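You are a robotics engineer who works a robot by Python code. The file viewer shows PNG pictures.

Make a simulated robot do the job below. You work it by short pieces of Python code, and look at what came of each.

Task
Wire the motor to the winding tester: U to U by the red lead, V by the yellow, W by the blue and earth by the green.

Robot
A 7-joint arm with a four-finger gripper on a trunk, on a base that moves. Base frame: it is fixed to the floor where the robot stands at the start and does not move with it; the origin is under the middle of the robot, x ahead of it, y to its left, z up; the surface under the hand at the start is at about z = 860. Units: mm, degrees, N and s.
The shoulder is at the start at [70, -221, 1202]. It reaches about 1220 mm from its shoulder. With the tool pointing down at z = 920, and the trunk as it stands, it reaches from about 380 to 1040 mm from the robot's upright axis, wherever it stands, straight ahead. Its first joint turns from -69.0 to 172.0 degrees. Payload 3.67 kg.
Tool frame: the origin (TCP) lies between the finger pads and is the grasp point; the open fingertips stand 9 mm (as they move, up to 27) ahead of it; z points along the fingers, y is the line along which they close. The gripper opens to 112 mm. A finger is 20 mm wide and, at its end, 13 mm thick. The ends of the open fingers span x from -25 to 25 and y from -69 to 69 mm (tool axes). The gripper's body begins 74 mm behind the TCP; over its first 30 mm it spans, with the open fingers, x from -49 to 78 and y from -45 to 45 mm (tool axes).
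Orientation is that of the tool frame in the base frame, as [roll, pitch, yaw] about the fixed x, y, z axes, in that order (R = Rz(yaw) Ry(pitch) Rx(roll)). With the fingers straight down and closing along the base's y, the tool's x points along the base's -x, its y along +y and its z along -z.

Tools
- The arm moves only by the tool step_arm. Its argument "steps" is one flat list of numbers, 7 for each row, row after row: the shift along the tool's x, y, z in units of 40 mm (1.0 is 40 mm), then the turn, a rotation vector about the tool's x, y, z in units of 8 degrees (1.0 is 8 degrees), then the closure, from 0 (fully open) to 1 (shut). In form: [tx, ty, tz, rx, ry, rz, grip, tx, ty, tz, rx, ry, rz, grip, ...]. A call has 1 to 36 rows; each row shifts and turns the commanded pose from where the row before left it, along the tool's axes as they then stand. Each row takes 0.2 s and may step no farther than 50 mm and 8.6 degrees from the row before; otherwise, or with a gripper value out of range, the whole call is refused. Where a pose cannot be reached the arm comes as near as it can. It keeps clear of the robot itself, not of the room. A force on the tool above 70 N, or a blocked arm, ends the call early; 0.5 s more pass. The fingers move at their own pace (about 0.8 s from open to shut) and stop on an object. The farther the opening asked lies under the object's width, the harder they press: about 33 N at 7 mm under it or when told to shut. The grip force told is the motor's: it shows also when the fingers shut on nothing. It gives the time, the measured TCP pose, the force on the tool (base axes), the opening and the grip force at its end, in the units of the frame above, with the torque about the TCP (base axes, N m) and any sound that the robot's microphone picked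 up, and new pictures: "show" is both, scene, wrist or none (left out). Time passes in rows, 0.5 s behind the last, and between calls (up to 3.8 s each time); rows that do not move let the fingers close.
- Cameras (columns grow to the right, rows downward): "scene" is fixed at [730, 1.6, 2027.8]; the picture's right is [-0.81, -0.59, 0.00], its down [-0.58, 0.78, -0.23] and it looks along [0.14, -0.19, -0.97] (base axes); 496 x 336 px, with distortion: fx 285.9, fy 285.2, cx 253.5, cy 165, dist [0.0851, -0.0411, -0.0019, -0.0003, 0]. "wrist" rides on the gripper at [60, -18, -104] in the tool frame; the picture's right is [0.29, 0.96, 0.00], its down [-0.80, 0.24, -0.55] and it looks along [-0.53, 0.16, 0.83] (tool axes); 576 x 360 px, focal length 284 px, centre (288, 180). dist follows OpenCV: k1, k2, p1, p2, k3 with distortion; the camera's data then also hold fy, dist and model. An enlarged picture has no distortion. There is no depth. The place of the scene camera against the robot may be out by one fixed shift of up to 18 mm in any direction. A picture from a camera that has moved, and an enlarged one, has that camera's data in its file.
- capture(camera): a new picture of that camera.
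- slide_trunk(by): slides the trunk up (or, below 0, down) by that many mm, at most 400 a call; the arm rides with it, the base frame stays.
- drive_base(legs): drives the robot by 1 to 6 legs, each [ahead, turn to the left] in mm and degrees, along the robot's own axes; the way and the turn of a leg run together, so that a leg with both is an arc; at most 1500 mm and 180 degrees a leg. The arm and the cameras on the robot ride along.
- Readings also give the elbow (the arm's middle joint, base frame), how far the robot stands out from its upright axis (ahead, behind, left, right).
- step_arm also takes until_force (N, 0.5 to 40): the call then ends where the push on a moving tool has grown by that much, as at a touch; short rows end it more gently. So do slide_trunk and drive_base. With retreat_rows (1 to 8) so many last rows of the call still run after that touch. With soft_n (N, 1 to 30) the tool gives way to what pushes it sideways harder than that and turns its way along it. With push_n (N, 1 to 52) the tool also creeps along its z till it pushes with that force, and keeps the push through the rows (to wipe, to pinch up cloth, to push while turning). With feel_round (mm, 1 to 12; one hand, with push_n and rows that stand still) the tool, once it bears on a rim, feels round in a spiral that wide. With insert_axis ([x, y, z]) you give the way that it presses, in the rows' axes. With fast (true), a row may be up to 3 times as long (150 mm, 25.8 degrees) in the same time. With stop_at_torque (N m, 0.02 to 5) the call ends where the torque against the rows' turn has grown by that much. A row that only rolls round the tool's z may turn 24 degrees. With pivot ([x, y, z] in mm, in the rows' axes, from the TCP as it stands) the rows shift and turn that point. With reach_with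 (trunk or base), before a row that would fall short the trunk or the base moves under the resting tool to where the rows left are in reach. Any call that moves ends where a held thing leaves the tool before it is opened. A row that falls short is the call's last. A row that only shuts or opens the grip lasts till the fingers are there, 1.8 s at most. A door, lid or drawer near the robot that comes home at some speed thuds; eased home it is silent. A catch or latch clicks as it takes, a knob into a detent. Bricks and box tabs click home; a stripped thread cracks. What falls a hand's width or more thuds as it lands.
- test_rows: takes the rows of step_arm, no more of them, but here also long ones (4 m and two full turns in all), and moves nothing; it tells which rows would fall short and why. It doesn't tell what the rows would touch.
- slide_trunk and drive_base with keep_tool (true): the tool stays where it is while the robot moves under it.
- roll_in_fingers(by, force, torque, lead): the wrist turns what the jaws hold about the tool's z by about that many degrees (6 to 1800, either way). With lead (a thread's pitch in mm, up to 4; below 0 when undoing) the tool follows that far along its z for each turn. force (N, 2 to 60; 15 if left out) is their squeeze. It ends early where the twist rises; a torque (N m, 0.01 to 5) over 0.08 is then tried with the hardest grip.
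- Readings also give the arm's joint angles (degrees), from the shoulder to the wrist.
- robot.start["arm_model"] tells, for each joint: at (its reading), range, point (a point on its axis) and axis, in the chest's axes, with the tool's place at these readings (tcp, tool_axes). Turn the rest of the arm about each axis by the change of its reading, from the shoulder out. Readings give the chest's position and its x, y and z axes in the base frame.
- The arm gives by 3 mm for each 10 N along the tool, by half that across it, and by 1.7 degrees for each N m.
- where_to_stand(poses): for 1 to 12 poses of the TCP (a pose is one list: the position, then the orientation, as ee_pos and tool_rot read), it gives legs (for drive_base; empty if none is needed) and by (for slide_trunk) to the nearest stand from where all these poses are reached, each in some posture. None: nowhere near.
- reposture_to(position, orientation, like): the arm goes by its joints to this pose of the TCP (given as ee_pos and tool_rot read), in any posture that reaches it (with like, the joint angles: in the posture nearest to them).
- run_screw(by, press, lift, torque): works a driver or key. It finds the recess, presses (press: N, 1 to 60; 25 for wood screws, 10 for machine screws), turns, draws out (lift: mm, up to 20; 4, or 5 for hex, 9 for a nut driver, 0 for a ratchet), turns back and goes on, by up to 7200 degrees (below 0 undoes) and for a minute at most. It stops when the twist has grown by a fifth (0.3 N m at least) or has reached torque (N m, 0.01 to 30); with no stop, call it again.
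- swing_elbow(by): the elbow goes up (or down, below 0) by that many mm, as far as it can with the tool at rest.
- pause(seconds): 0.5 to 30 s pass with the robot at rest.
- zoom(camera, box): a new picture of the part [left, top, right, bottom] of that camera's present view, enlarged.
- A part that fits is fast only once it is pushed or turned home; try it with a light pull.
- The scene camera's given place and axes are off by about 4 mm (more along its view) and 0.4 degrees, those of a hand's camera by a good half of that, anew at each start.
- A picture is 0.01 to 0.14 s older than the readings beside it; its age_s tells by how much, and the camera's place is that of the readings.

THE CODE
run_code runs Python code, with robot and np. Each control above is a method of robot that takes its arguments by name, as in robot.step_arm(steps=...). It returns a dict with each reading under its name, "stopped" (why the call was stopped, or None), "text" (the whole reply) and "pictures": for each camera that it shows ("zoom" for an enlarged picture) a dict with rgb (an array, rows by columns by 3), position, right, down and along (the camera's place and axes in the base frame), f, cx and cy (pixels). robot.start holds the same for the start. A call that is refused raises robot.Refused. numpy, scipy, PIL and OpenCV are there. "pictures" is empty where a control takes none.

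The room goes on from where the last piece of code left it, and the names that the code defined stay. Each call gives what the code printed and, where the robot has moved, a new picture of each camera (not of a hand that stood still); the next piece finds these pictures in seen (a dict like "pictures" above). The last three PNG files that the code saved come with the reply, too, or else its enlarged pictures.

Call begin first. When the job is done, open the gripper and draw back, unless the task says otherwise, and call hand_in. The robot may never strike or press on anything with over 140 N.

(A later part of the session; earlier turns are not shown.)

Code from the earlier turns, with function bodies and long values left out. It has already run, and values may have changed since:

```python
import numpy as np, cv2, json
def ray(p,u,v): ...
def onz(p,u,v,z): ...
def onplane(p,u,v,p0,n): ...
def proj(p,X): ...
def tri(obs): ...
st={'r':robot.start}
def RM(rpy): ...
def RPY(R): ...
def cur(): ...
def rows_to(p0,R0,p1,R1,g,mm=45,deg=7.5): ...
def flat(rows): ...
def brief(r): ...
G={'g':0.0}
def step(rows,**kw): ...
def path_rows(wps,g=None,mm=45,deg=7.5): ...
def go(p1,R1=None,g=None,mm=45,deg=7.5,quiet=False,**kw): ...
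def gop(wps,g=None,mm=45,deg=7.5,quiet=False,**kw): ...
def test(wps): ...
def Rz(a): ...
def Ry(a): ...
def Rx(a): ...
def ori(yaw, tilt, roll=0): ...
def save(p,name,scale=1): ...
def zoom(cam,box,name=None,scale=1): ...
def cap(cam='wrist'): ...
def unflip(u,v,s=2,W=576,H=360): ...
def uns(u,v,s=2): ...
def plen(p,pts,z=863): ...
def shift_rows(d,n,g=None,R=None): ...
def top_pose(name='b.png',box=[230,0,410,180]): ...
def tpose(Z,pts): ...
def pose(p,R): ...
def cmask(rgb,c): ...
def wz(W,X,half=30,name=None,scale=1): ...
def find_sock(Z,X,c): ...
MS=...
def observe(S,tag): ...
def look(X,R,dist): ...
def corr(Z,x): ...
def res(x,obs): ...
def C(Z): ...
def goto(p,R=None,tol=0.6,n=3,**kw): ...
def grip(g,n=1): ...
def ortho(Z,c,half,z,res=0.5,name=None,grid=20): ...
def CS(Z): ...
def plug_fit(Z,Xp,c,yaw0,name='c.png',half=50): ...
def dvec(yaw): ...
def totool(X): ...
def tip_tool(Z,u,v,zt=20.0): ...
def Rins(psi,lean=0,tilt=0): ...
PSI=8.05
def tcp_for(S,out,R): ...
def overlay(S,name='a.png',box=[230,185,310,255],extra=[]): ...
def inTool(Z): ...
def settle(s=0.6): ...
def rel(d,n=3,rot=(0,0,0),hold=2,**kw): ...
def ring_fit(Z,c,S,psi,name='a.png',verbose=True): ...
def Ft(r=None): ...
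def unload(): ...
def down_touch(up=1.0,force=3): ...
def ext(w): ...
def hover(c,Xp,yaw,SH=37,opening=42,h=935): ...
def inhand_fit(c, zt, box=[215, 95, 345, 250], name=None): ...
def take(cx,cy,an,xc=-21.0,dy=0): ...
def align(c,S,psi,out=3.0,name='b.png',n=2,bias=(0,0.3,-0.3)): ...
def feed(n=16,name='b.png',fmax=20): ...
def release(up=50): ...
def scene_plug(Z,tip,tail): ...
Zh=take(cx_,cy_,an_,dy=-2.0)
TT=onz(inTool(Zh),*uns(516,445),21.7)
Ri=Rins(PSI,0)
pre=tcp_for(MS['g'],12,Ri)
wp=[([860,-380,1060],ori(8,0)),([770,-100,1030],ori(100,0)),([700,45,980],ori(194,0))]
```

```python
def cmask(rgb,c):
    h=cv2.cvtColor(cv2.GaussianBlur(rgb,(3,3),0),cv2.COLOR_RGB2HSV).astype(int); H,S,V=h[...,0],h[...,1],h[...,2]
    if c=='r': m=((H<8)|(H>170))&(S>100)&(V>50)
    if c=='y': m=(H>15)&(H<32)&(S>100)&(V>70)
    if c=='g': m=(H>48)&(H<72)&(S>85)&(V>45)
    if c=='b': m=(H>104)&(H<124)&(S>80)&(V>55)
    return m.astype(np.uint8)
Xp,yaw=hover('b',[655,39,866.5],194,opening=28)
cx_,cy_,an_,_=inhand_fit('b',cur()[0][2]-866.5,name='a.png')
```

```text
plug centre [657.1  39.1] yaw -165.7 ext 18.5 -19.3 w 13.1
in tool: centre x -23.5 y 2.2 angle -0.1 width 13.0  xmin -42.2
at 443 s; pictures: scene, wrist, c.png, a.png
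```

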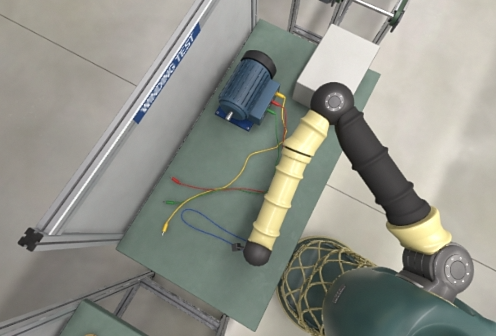

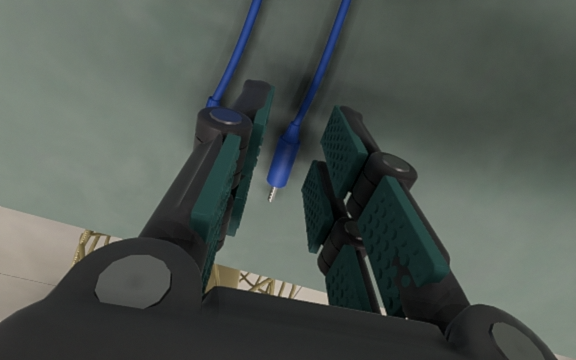

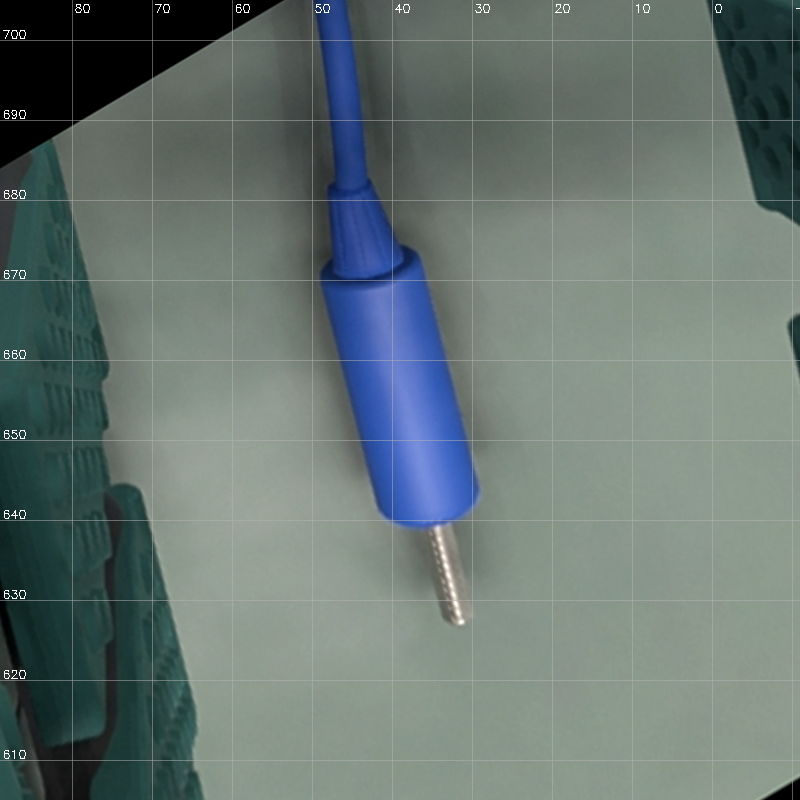

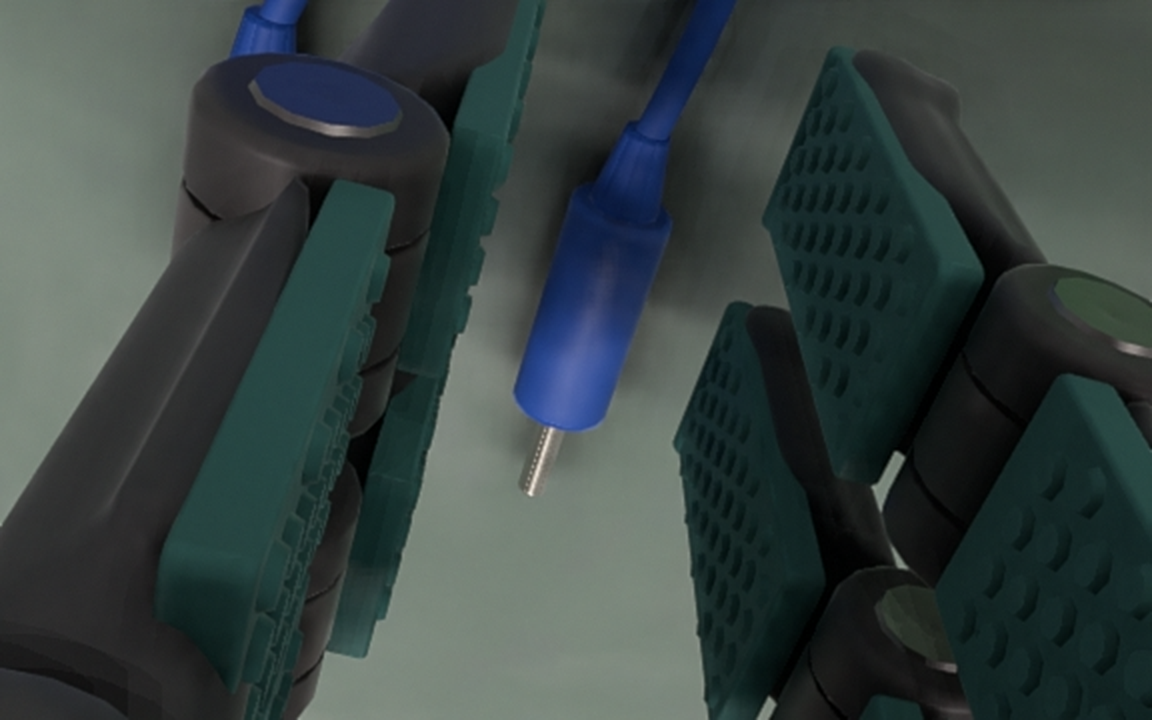

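```python
Zh=take(cx_,cy_,an_,dy=0.5)
```

```text
touch at [676.1, 42.4, 887.9] True
t 448.4 pos [676.5  41.  888. ] rot [179.9   0.2  14.5] F [-0.5  0.6  0.2] T [-0.02, -0.01, 0.02] w 13.0 gf 32.9 stop None
   J [102.4, 23.0, 66.0, 129.7, -93.0, -68.1, -89.9] elbow [754.9, -395.8, 1288.8] trunk [-648.0, 192.0]
t 450.1 pos [677.2  41.6 918.3] rot [179.9   0.1  14.5] F [ 0.5 -0.3 -0.4] T [0.0, -0.01, -0.02] w 13.0 gf 32.3 stop None
   J [104.7, 23.6, 67.8, 130.2, -89.6, -69.1, -90.8] elbow [750.4, -400.6, 1312.5] trunk [-648.0, 192.0]
at 450 s; pictures: scene, wrist, a.png
```

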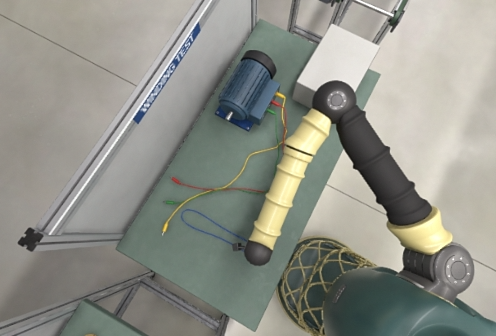

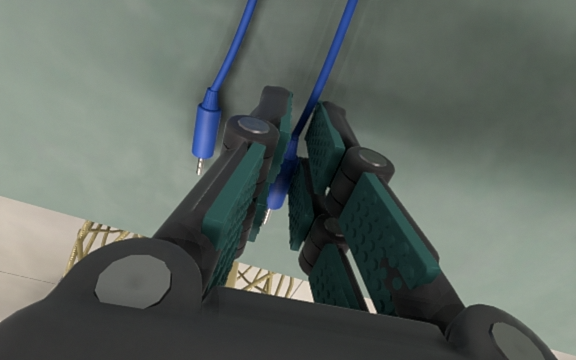

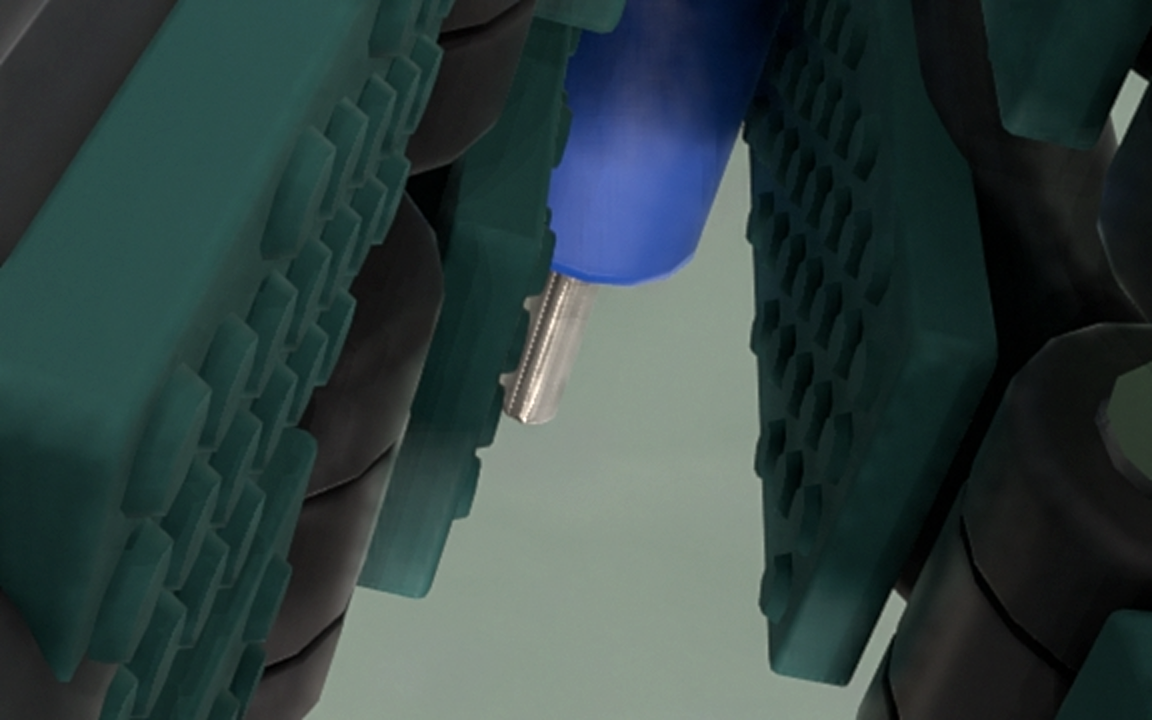

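```python
TT=onz(inTool(Zh),*uns(529,416),21.5); print(TT)
Ri=Rins(PSI,0); pre=tcp_for(MS['b'],12,Ri)
wp=[([720,10,1040],ori(190,0)),([800,-60,1080],ori(100,0)),([850,-200,1060],Ri),([875,-380,985],Ri),(pre-dvec(PSI)*10+[0,0,6],Ri)]
r=gop(wp,mm=15,deg=6); r=go(pre,Ri,mm=4,until_force=6)
align('b',MS['b'],PSI)
```

```text
[-51.7   0.2  21.5]
t 462.9 pos [ 886.7 -399.8  951.4] rot [ 180.    -0.1 -171.9] F [ 0.8  0.5 -0.4] T [0.01, 0.01, -0.04] w 13.0 gf 33.1 stop None
   J [125.1, 59.5, 41.2, 109.0, -78.7, -68.4, 31.7] elbow [520.7, -659.8, 1343.8] trunk [-648.0, 192.0]
t 464.3 pos [ 900.6 -401.5  941.3] rot [ 180.    -0.1 -172. ] F [-0.1 -0.1 -0.4] T [-0.03, 0.02, 0.02] w 13.0 gf 32.8 stop None
   J [123.4, 58.4, 42.0, 107.0, -78.4, -67.9, 30.9] elbow [531.9, -654.9, 1336.8] trunk [-648.0, 192.0]
ring n 67 mad 0.022 socket-tip [-15.6   1.1  -0.1] by map [-11.9   3.3  -0.8]
ring n 48 mad 0.011 socket-tip [-2.7  0.1  0. ] by map [ 1.9  2.1 -1.3]
ring n 48 mad 0.014 socket-tip [-2.8  0.1  0. ] by map [ 1.9  2.5 -1.2]
at 468 s; pictures: scene, wrist, b.png
```

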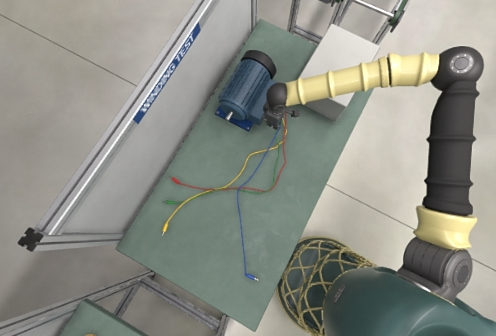

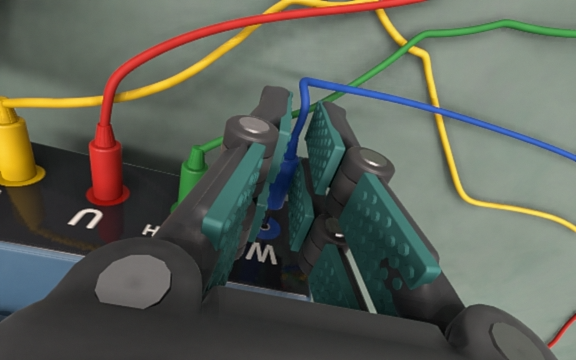

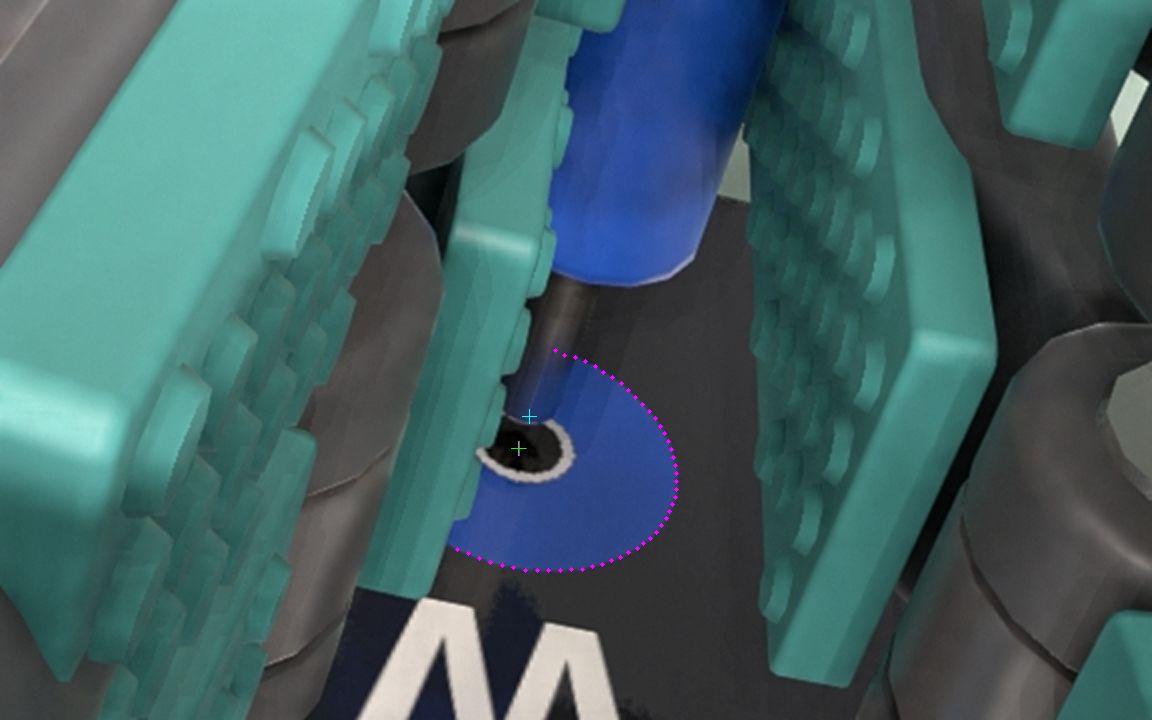

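```python
rel([0,0.2,-0.6],1,hold=0)
ok=feed(fmax=17); print(ok)
if ok:
    release()
    r=go(*look([945,-455,922],ori(5,0),250),g=0)
    W=C(cap()); Z=wz(W,[945,-455,922],90,'a.png',2)
    Zs=zoom('scene',[140,70,380,290],'c.png',2)
```

```text
2 F tool [ 0.  -0.2 -0.2] [0.0, 0.01, 0.0] None []
4 F tool [ 1.   0.  -0.9] [0.01, 0.0, -0.01] None []
6 F tool [ 1.7 -2.1 -0.5] [-0.03, -0.03, -0.1] None []
8 F tool [ 3.  -1.7 -1.6] [-0.03, -0.02, -0.06] None []
10 F tool [ 2.6 -3.1 -2.3] [-0.03, -0.05, -0.09] None []
12 F tool [ 3.6 -2.3 -2. ] [-0.04, -0.05, -0.09] None []
14 F tool [ 5.  -2.2 -1.8] [-0.02, 0.02, -0.07] None []
16 F tool [ 7.5 -1.1 -4. ] [-0.01, -0.05, -0.04] None []
18 F tool [11.9 -3.2 -2.6] [-0.09, 0.13, -0.13] None []
20 F tool [ 9. -3. -2.] [-0.05, 0.04, -0.09] None ['heard: snap']
22 F tool [12.8 -2.9 -4.8] [-0.08, 0.01, -0.07] None []
24 F tool [17.4 -1.8 -3.2] [-0.06, 0.13, -0.02] None []
True
unload [ 9.2 -4.  -4.7]
unload [ 6.9 -1.2 -2.7]
unload [ 1.8 -3.3 -1.5]
t 485.4 pos [ 931.5 -394.8  942.4] rot [-180.    -0.1 -172.1] F [-0.5  0.5 -0.6] T [0.01, -0.01, 0.0] w 22.5 gf 0.0 stop None
   J [121.4, 55.2, 43.2, 102.7, -76.3, -67.3, 29.4] elbow [554.0, -638.5, 1343.2] trunk [-648.0, 192.0]
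t 488.2 pos [ 931.6 -396.2  992.8] rot [-180.    -0.1 -172.1] F [0.1 0.4 0.5] T [0.02, 0.03, 0.01] w 22.5 gf 0.0 stop None
   J [125.4, 55.6, 43.9, 102.8, -73.9, -71.3, 28.5] elbow [542.6, -638.5, 1360.9] trunk [-648.0, 192.0]
t 489.3 pos [ 908.2 -475.7 1043.6] rot [ 179.8    0.1 -175.2] F [ 1.1 -0.4 -1.2] T [0.0, 0.04, -0.01] w 112.1 gf 0.2 stop None
   J [132.1, 63.4, 42.6, 102.2, -74.3, -78.2, 24.7] elbow [475.5, -675.6, 1353.4] trunk [-648.0, 192.0]
at 489 s; pictures: scene, wrist, b.png, a.png, c.png
```

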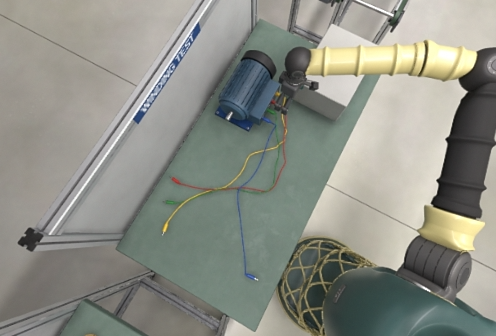

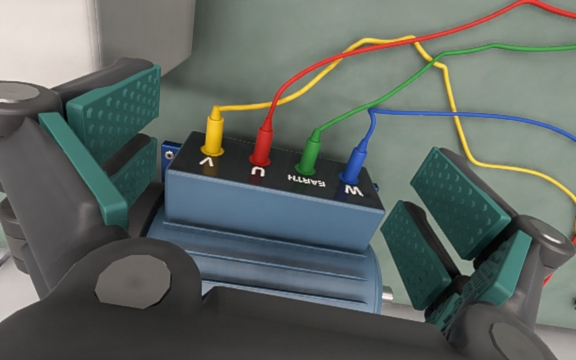

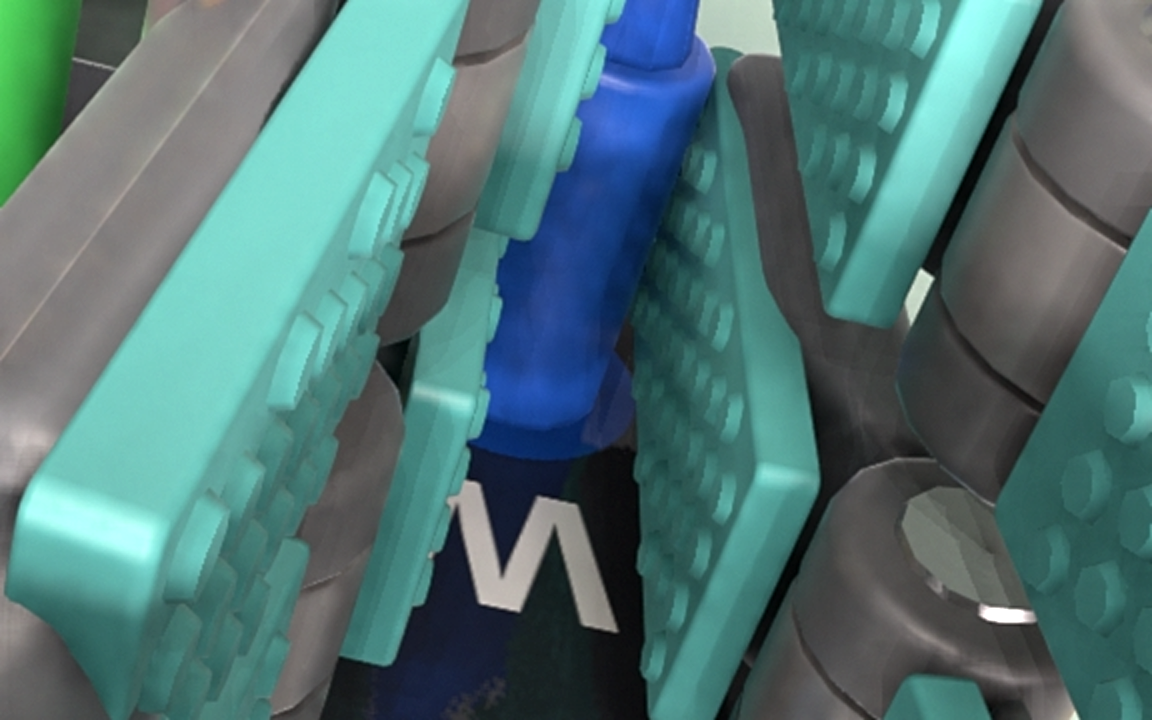

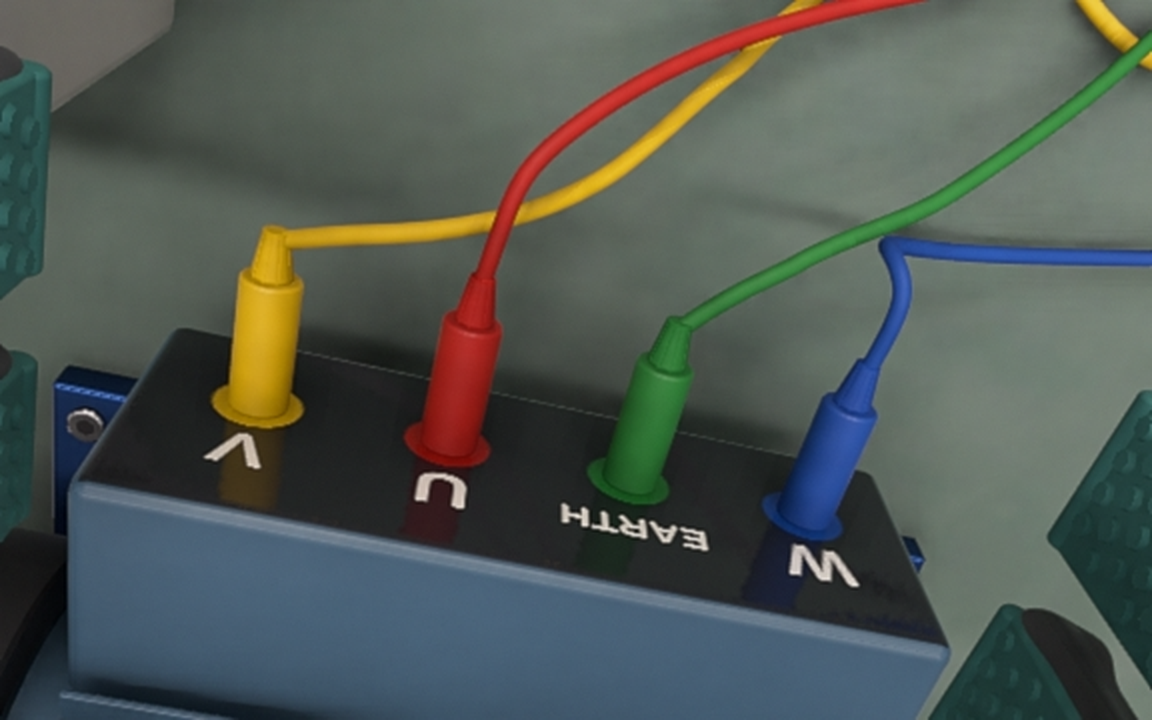

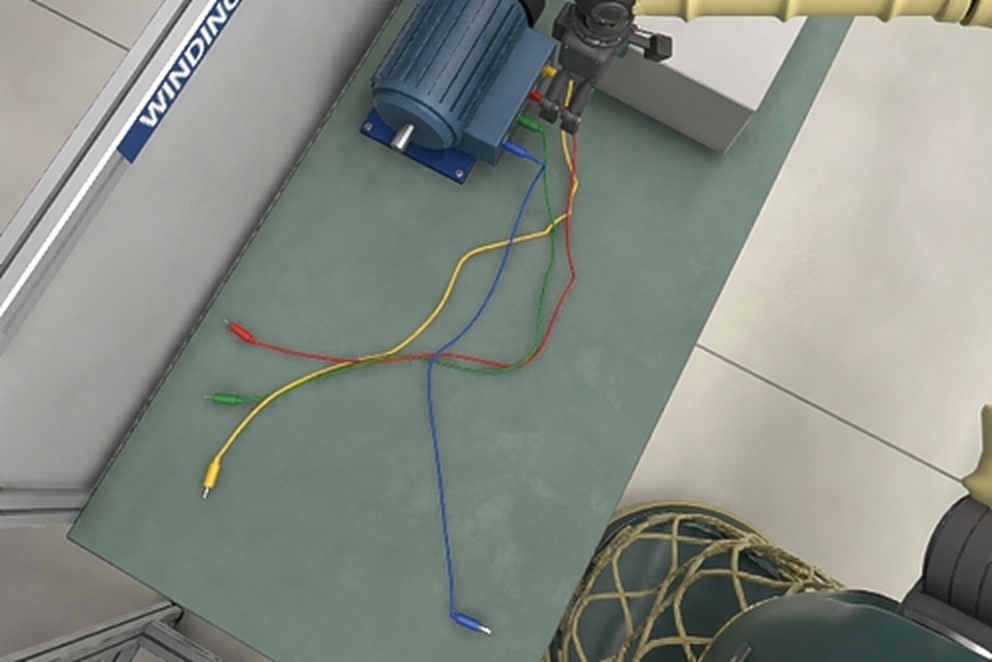

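```python
for nm,(u,v) in dict(a=(577,183),b=(570,213),c=(574,274),d=(548,231),e=(553,250),f=(512,235)).items(): print(nm,onz(CS(Zs),*uns(u,v),862))
Rg=ori(8,0)
r=gop([([800,-380,1040],Rg),([772,-345,910],Rg)],g=0.8)
down_touch(0.8)
r=go([915,-322,cur()[0][2]],Rg,mm=5,until_force=6)
r=rel([6,0,0],2); r=rel([0,0,-110],6)
r=go(*look([900,-380,880],ori(8,0),330),g=0)
W=C(cap()); _=ortho(W,(880,-380),180,862,0.45,'a.png',20)
```

```text
a [ 859.9 -421.8  862. ]
b [ 842.3 -379.1  862. ]
c [ 787.2 -309.5  862. ]
d [ 852.1 -339.1  862. ]
e [ 830.5 -320.6  862. ]
f [ 889.4 -304.5  862. ]
t 491.4 pos [ 768.3 -345.2  909.1] rot [-179.8   -0.1 -172. ] F [-0.2  0.5 -0.1] T [0.0, -0.01, 0.0] w 21.9 gf 0.0 stop None
   J [126.1, 64.4, 38.0, 126.6, -88.9, -66.6, 47.0] elbow [485.8, -682.3, 1322.4] trunk [-648.0, 192.0]
touch at [769.5, -346.9, 886.8] True
t 502.2 pos [ 914.9 -321.8  888.4] rot [-180.     0.  -172.1] F [-1.6  0.1  2.7] T [0.11, -0.02, 0.02] w 21.9 gf 0.0 stop None
   J [116.8, 49.7, 42.9, 106.7, -79.7, -61.0, 39.1] elbow [600.6, -603.8, 1339.4] trunk [-649.0, 191.0]
t 506.3 pos [ 832.  -417.9 1074.5] rot [-179.9    0.1 -172.1] F [-0.3  0.  -0.5] T [0.07, 0.07, 0.01] w 112.1 gf 0.4 stop None
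   J [138.2, 67.3, 43.6, 115.2, -75.2, -82.4, 31.6] elbow [438.7, -694.5, 1350.5] trunk [-649.0, 191.0]
at 506 s; pictures: scene, wrist, a.png
```

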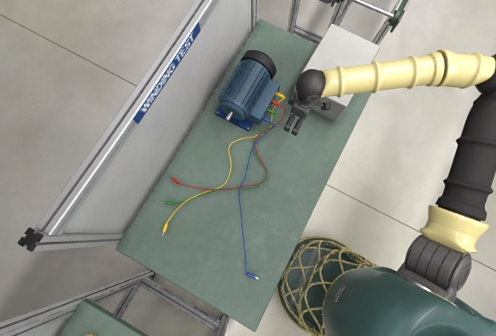

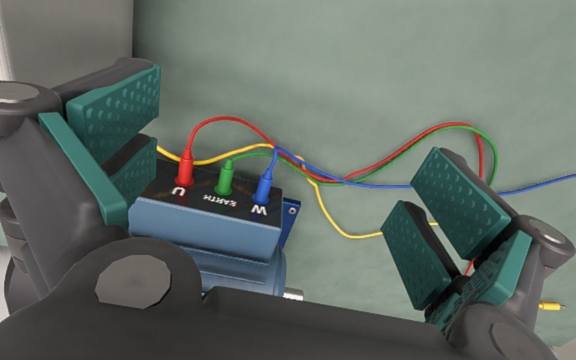

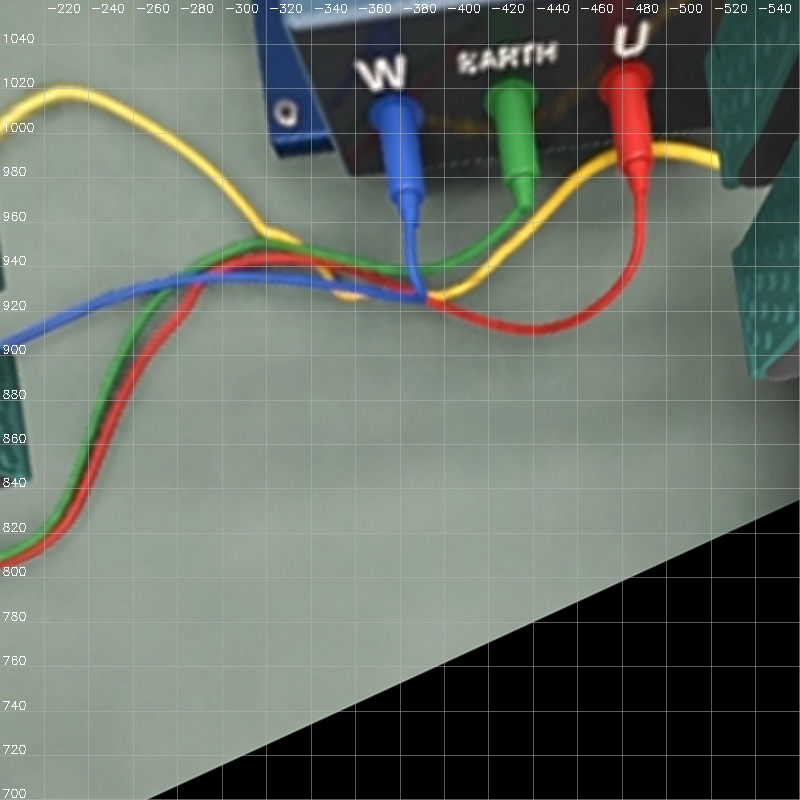

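```python
wp=[([780,-500,1250],ori(-20,0)),([700,-750,1300],ori(-75,5))]
test(wp); r=gop(wp)
Wr1=C(cap()); save(Wr1,'a.png',2)
wp=[([600,-750,1350],ori(-110,10))]
test(wp); r=gop(wp)
Wr2=C(cap()); save(Wr2,'b.png',2)
```

```text
every row is in reach
t 513.9 pos [ 700.4 -748.5 1299.5] rot [-179.8    5.1  105.3] F [-0.2  0.4  0.3] T [-0.01, -0.04, 0.01] w 112.1 gf 0.0 stop None
   J [154.1, 5.4, -62.1, 94.4, 20.9, -64.6, 6.7] elbow [511.7, -304.9, 1656.6] trunk [-649.0, 191.0]
every row is in reach
t 515.3 pos [ 599.1 -749.9 1350.8] rot [179.5  10.   69.9] F [-0.2  0.1 -0.2] T [-0.01, 0.01, -0.01] w 112.1 gf 0.0 stop None
   J [151.4, -1.5, -76.3, 99.9, 24.4, -67.1, 29.3] elbow [530.4, -244.3, 1655.0] trunk [-649.0, 191.0]
at 515 s; pictures: scene, wrist, a.png, b.png
```

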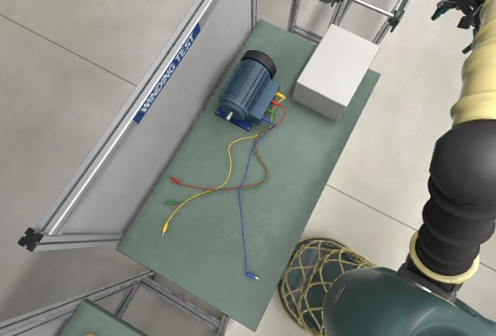

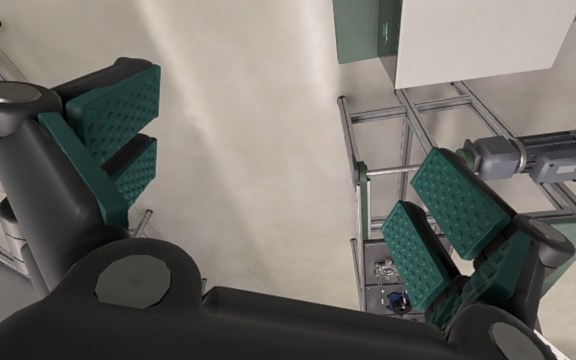

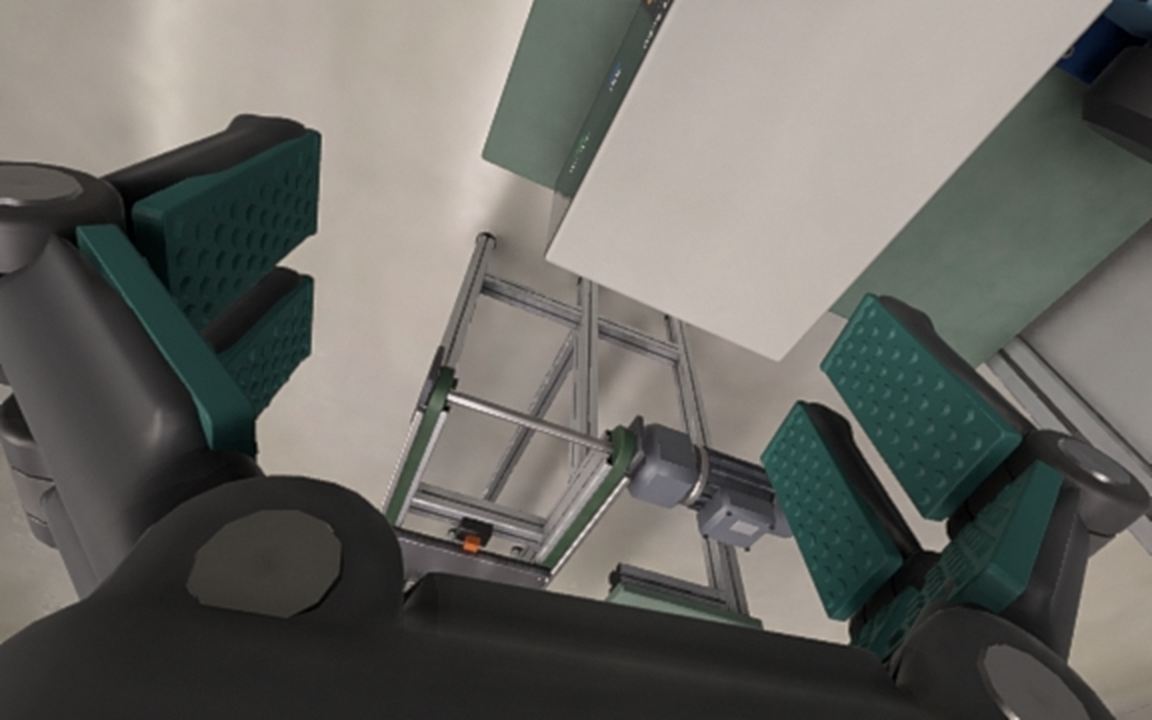

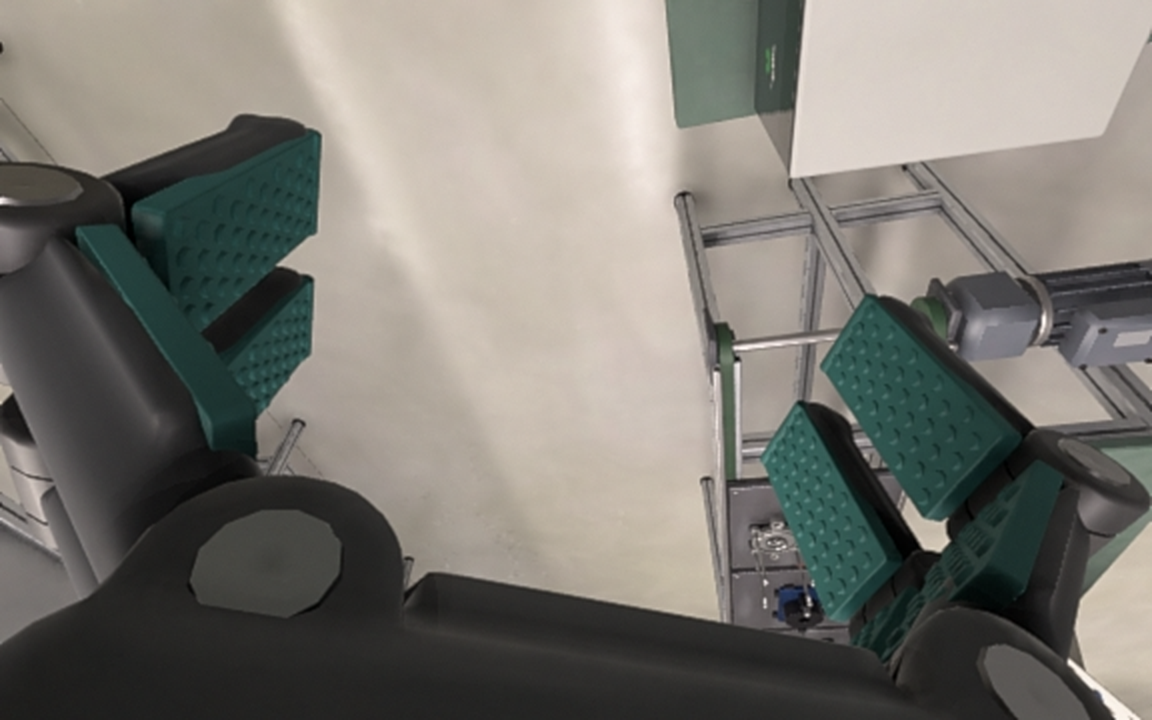

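```python
print('conveyor',tri([(Wr1,*uns(447,371)),(Wr2,*uns(726,325))]))
print('gearmotor',tri([(Wr1,*uns(640,418)),(Wr2,*uns(937,280))]))
print('FR',tri([(Wr1,*uns(547,259)),(Wr2,*uns(793,176))]),'BR',tri([(Wr1,*uns(779,360)),(Wr2,*uns(1103,135))]))
print('bench corner',tri([(Wr1,*uns(483,157)),(Wr2,*uns(677,127))]))
Zt=zoom('scene',[230,0,410,180],'b.png',2)
Rq=ori(97,45)
print(robot.where_to_stand(poses=[pose([850,-920,922],Rq),pose([815,-660,922],Rq),pose([850,-920,1100],Rq)])['text'])
```

```text
conveyor (array([  751.3, -1157.8,   854.9]), [0.04, 0.04])
gearmotor (array([ 1040.8, -1143.1,   787.3]), [0.44, 0.44])
FR (array([ 741.1, -868.7, 1029.8]), [0.17, 0.17]) BR (array([ 925.9, -835.2, 1056.8]), [0.68, 0.68])
bench corner (array([ 672.6, -896.5,  851.1]), [0.1, 0.1])
legs: [[0.0, -56.3], [270.4, 0.0], [0.0, 56.3]]
by: 0.0
at 515 s; pictures: scene, wrist, b.png
```

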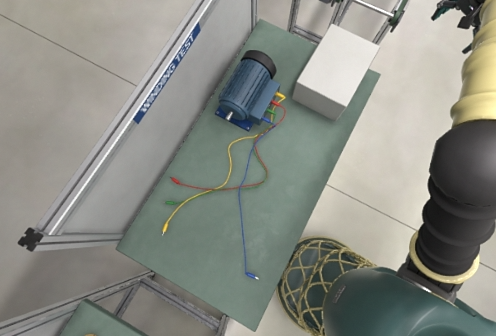

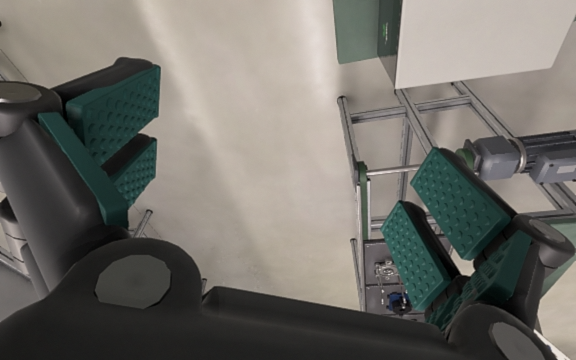

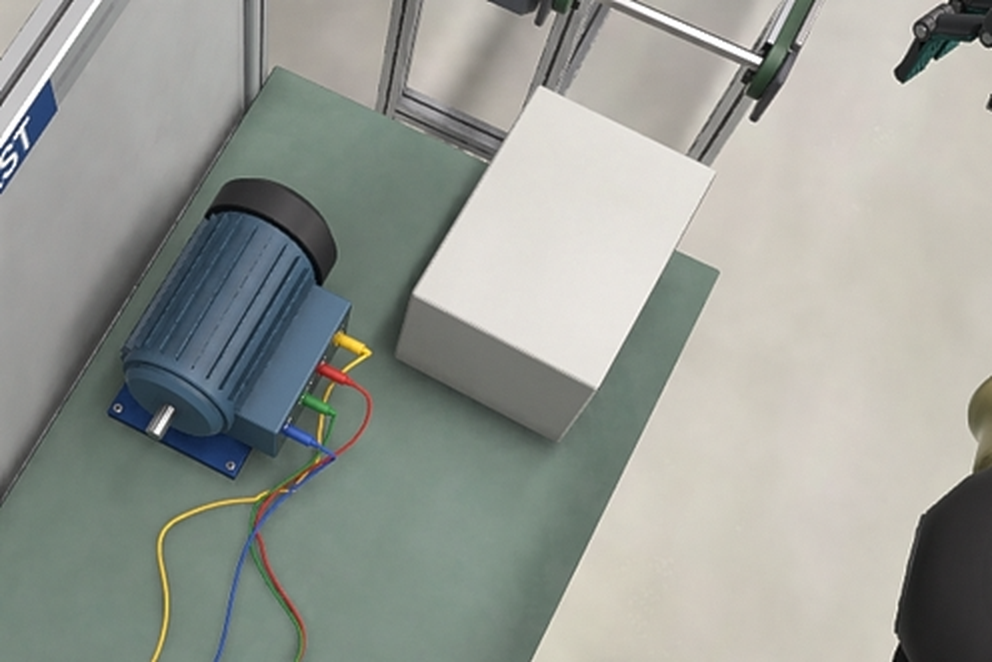

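```python
print('shelf leg',onz(Wr2,*uns(300,422),0),onz(Wr2,*uns(0,48),0))
tpose(Zt,[(542,85),(716,171),(597,387),(413,291)])
wp=[([680,-400,1330],ori(-50,0)),([700,-50,1300],ori(0,0))]
test(wp); r=gop(wp); print(r['stands out'])
```

```text
shelf leg [ -658.5 -2320.9     0. ] [-843.7 -960.5    0. ]
scene centre [ 845.1 -717.8] shift [  -5.3 -231.6] yaw 5.6 5.6
from front edge [279.4  70.3  76.9 289.6] from right edge [  3.1   9.7 299.2 293.7]
true [[ 953.9 -845.3]
 [ 745.7 -865.1]
 [ 715.6 -577.1]
 [ 927.3 -555.7]]
would fall short: row 1, 2 (row 1: joint 2, 6 at its end (1 is at the shoulder); short by 68.0 mm and 12.0 degrees; another posture of the arm reaches the last pose; with reach_with the robot looks for a place from which the rows are in reach)
t 519.4 pos [ 664.  -464.  1335.2] rot [-178.8    1.4  119.4] F [ 0.6 -0.2 -1. ] T [0.01, 0.01, 0.02] w 112.1 gf 0.1 stop None
   J [102.4, -23.8, -123.5, 117.9, 59.4, -114.7, -44.5] elbow [742.6, -42.4, 1327.3] trunk [-649.0, 191.0]
[629.0, 280.0, 300.0, 518.0]
at 519 s; pictures: scene, wrist
```

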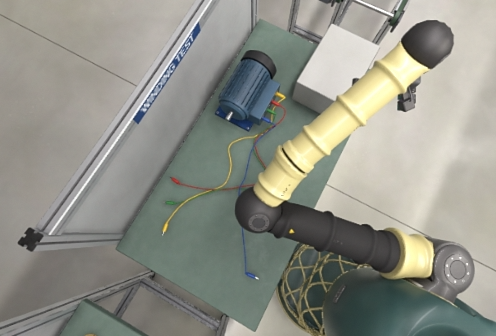

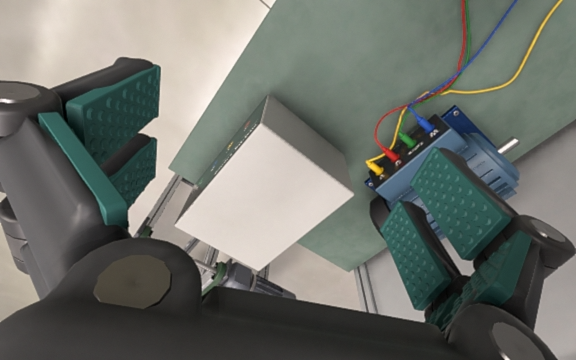

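```python
try:
    r=robot.reposture_to(position=[720,0,1300],orientation=[180,0,180],like=[165,10,40,110,-20,-62,42]); st['r']=r; brief(r); print(r['stands out'])
except robot.Refused as e: print(e)
```

```text
t 528.5 pos [ 721.2    0.9 1300.1] rot [-179.8    0.1  179.9] F [-0.3  0.1  0. ] T [0.0, 0.0, -0.01] w 112.1 gf 0.2 stop None
   J [162.3, 19.0, 47.4, 115.7, -28.0, -68.3, 55.8] elbow [448.4, -369.1, 1667.5] trunk [-649.0, 191.0]
[580.0, 280.0, 300.0, 454.0]
at 528 s; pictures: scene, wrist
```

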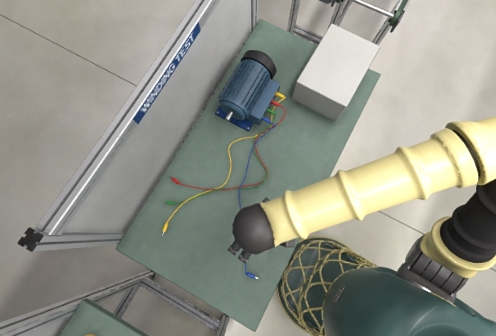

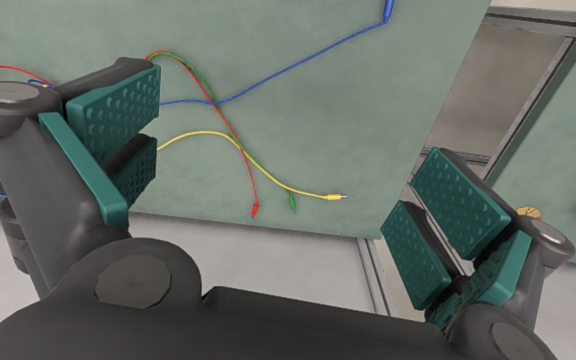

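```python
r=robot.drive_base(legs=[[0,-84],[380,0],[0,84]]); st['r']=r; print(r['text'])
Rq=ori(95.6,45)
wp=[([760,-700,1250],ori(40,10)),([840,-940,1120],Rq),([845,-920,922],Rq),([815,-640,922],Rq)]
test(wp)
```

```text
t: 537.9
ee_pos: [750.2, -390.6, 1300.2]
tool_rot: [-179.7, 0.1, 178.3]
wrist_force: [0.1, 0.4, -0.1]
ft_torque: [-0.01, -0.01, -0.02]
grip_width: 112.1
grasp_force: 0.1
joint angles: [162.4, 18.9, 47.3, 115.8, -27.9, -68.3, 55.6]
elbow: [468.7, -747.7, 1675.5]
trunk travel left (down, up): [-648.0, 192.0]
robot x, y, heading: [238.7, -380.6, -1.8]
stands out: [580.0, 280.0, 300.0, 454.0]
chest position: [235.9, -379.2, 1200.2]
chest axes: [[0.9995, -0.0304, -0.0004], [0.0304, 0.9995, -0.0001], [0.0004, 0.0, 1.0]]
every row is in reach
at 538 s; pictures: scene, wrist
```

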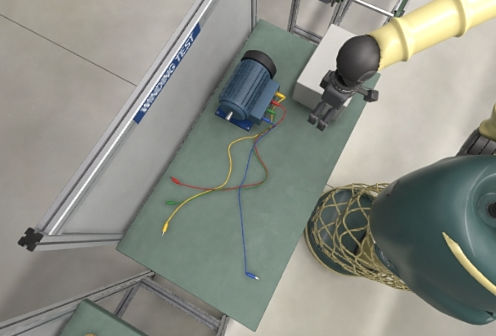

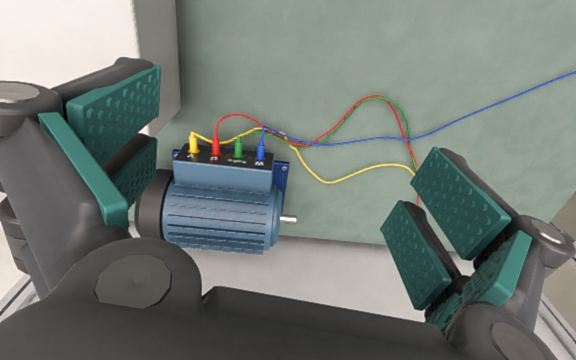

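```python
Rq=ori(97,45)
r=gop([([760,-700,1250],ori(40,10)),([845,-950,1120],Rq)],g=0.25)
r=go([858,-925,922],Rq,mm=20)
Wq=C(cap()); save(Wq,'a.png',1.5)
r=go([853,-870,922],Rq,mm=4,until_force=8)
```

```text
t 542.3 pos [ 847.6 -945.3 1120.8] rot [-179.9   45.   -82.9] F [ 0.5  0.  -0.4] T [-0.01, -0.01, 0.01] w 84.0 gf 0.0 stop None
   J [136.5, 79.1, 44.3, 90.9, -37.5, -90.5, -90.1] elbow [387.6, -1110.7, 1275.7] trunk [-648.0, 192.0]
t 545.7 pos [ 857.  -926.7  920.8] rot [180.   45.1 -82.9] F [-0.8 -0.3  0.5] T [-0.01, -0.01, 0.02] w 84.0 gf 0.2 stop None
   J [121.7, 75.1, 36.9, 89.9, -34.4, -74.1, -105.5] elbow [431.3, -1102.8, 1252.6] trunk [-648.0, 192.0]
t 548.3 pos [ 857.  -901.2  921.8] rot [179.9  45.1 -83.3] F [ 1.2 -5.  -1.4] T [-0.04, 0.07, -0.26] w 84.4 gf 1.4 stop stopped in row 10: the force on the tool changed by as much as was asked; the commanded pose now lies on the row's line, as far along as the tool got
   J [123.2, 74.8, 36.4, 94.3, -35.6, -70.9, -101.5] elbow [427.7, -1101.5, 1260.3] trunk [-645.0, 195.0]
at 548 s; pictures: scene, wrist, a.png
```

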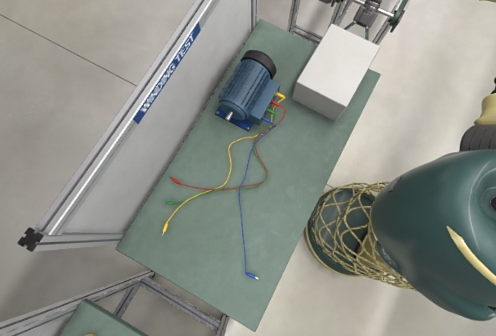

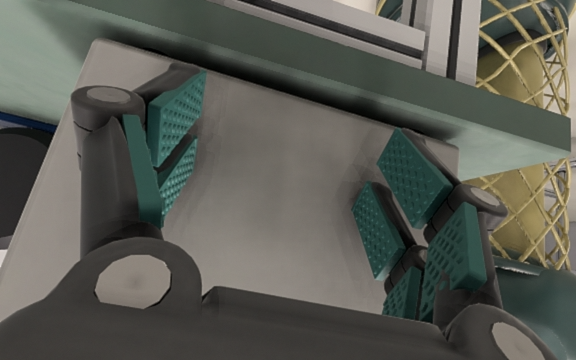

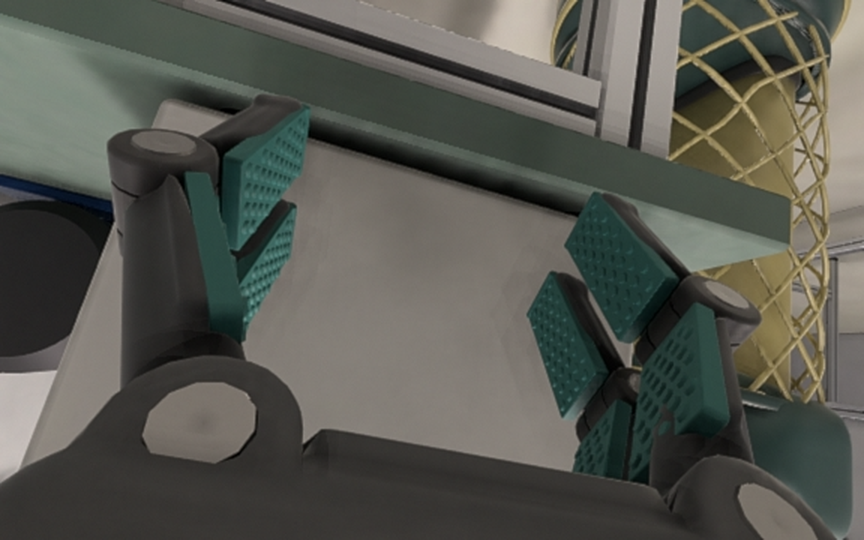

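```python
def push(dirn,ds,per=3.0):
    p0=cur()[0]; d_=dvec(dirn)
    for d in ds:
        r=step(shift_rows(d_*d,int(np.ceil(d/per)))+[[0,0,0,0,0,0,G['g']]]*2)
        F=np.array(r['wrist_force']); print('moved',np.array(r['ee_pos'])-p0,'F',F,r['ft_torque'],r['tool_rot'],r['grip_width'],r['stopped'],[l for l in r['text'].split('\n') if 'heard' in l])
        if r['stopped'] or np.linalg.norm(F)>61: break
push(99,(35,25))
Zt=zoom('scene',[230,0,410,180],'b.png',2)
```

```text
moved [-3.2 18.1  0.2] F [  8.4 -52.   -1. ] [0.02, 0.03, -0.09] [-179.5, 45.0, -83.5] 87.5 None []
moved [-8.2 41.4  0.6] F [  9.4 -54.7   0.5] [0.09, 0.01, -0.38] [-179.7, 45.3, -83.9] 88.4 None []
at 553 s; pictures: scene, wrist, b.png
```

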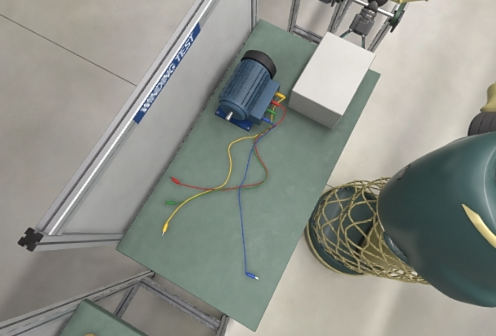

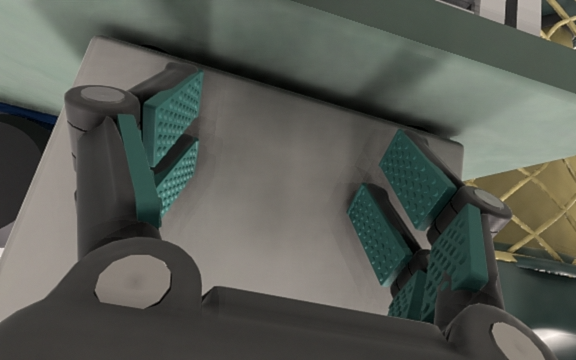

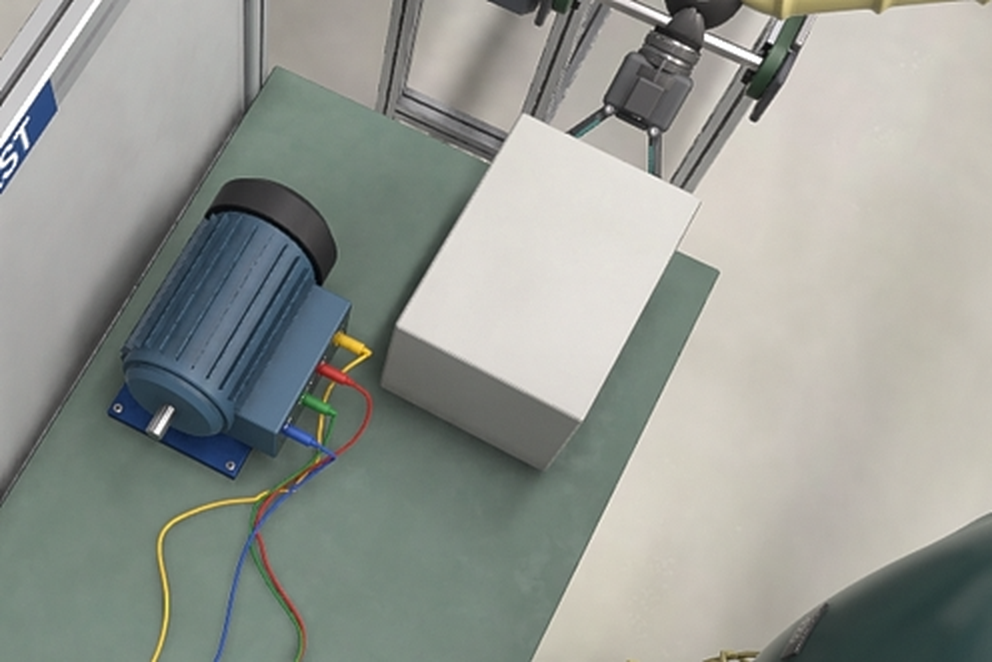

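```python
def gap(Z,pts):
    tpose(Z,pts); Q=np.array([onz(CS(Z),*uns(u,v),1018) for u,v in pts]); print('gap to motor face BR, BL',((MS['g']-Q)@dvec(PSI))[[0,3]])
    sh=Q.mean(0)[:2]-np.array([840.9,-479.2]); print('off its start: forward %.1f left %.1f total %.1f'%(-sh@dvec(PSI)[:2],sh@dvec(PSI+90)[:2],np.linalg.norm(sh)))
gap(Zt,[(525,113),(701,201),(581,422),(396,325)])
push(98,(30,30))
Zt=zoom('scene',[230,0,410,180],'b.png',2)
```

```text
scene centre [ 838.9 -676.3] shift [ -11.5 -190.1] yaw 5.6 6.1
from front edge [280.3  69.9  75.  287.3] from right edge [ 44.1  50.9 341.7 336.8]
true [[ 949.6 -804.5]
 [ 740.  -824.3]
 [ 708.4 -535.1]
 [ 919.6 -513.3]]
gap to motor face BR, BL [70.9 59.9]
off its start: forward 38.0 left -186.6 total 190.4
moved [-2.8 28.3  0.9] F [  6.1 -54.1  -0.3] [0.15, 0.03, -0.5] [-180.0, 45.4, -84.2] 88.4 None []
moved [-8.3 58.8  0.7] F [  9.8 -52.8  -1.3] [0.32, -0.07, -1.1] [-179.6, 45.7, -85.0] 89.5 None []
at 559 s; pictures: scene, wrist, b.png
```

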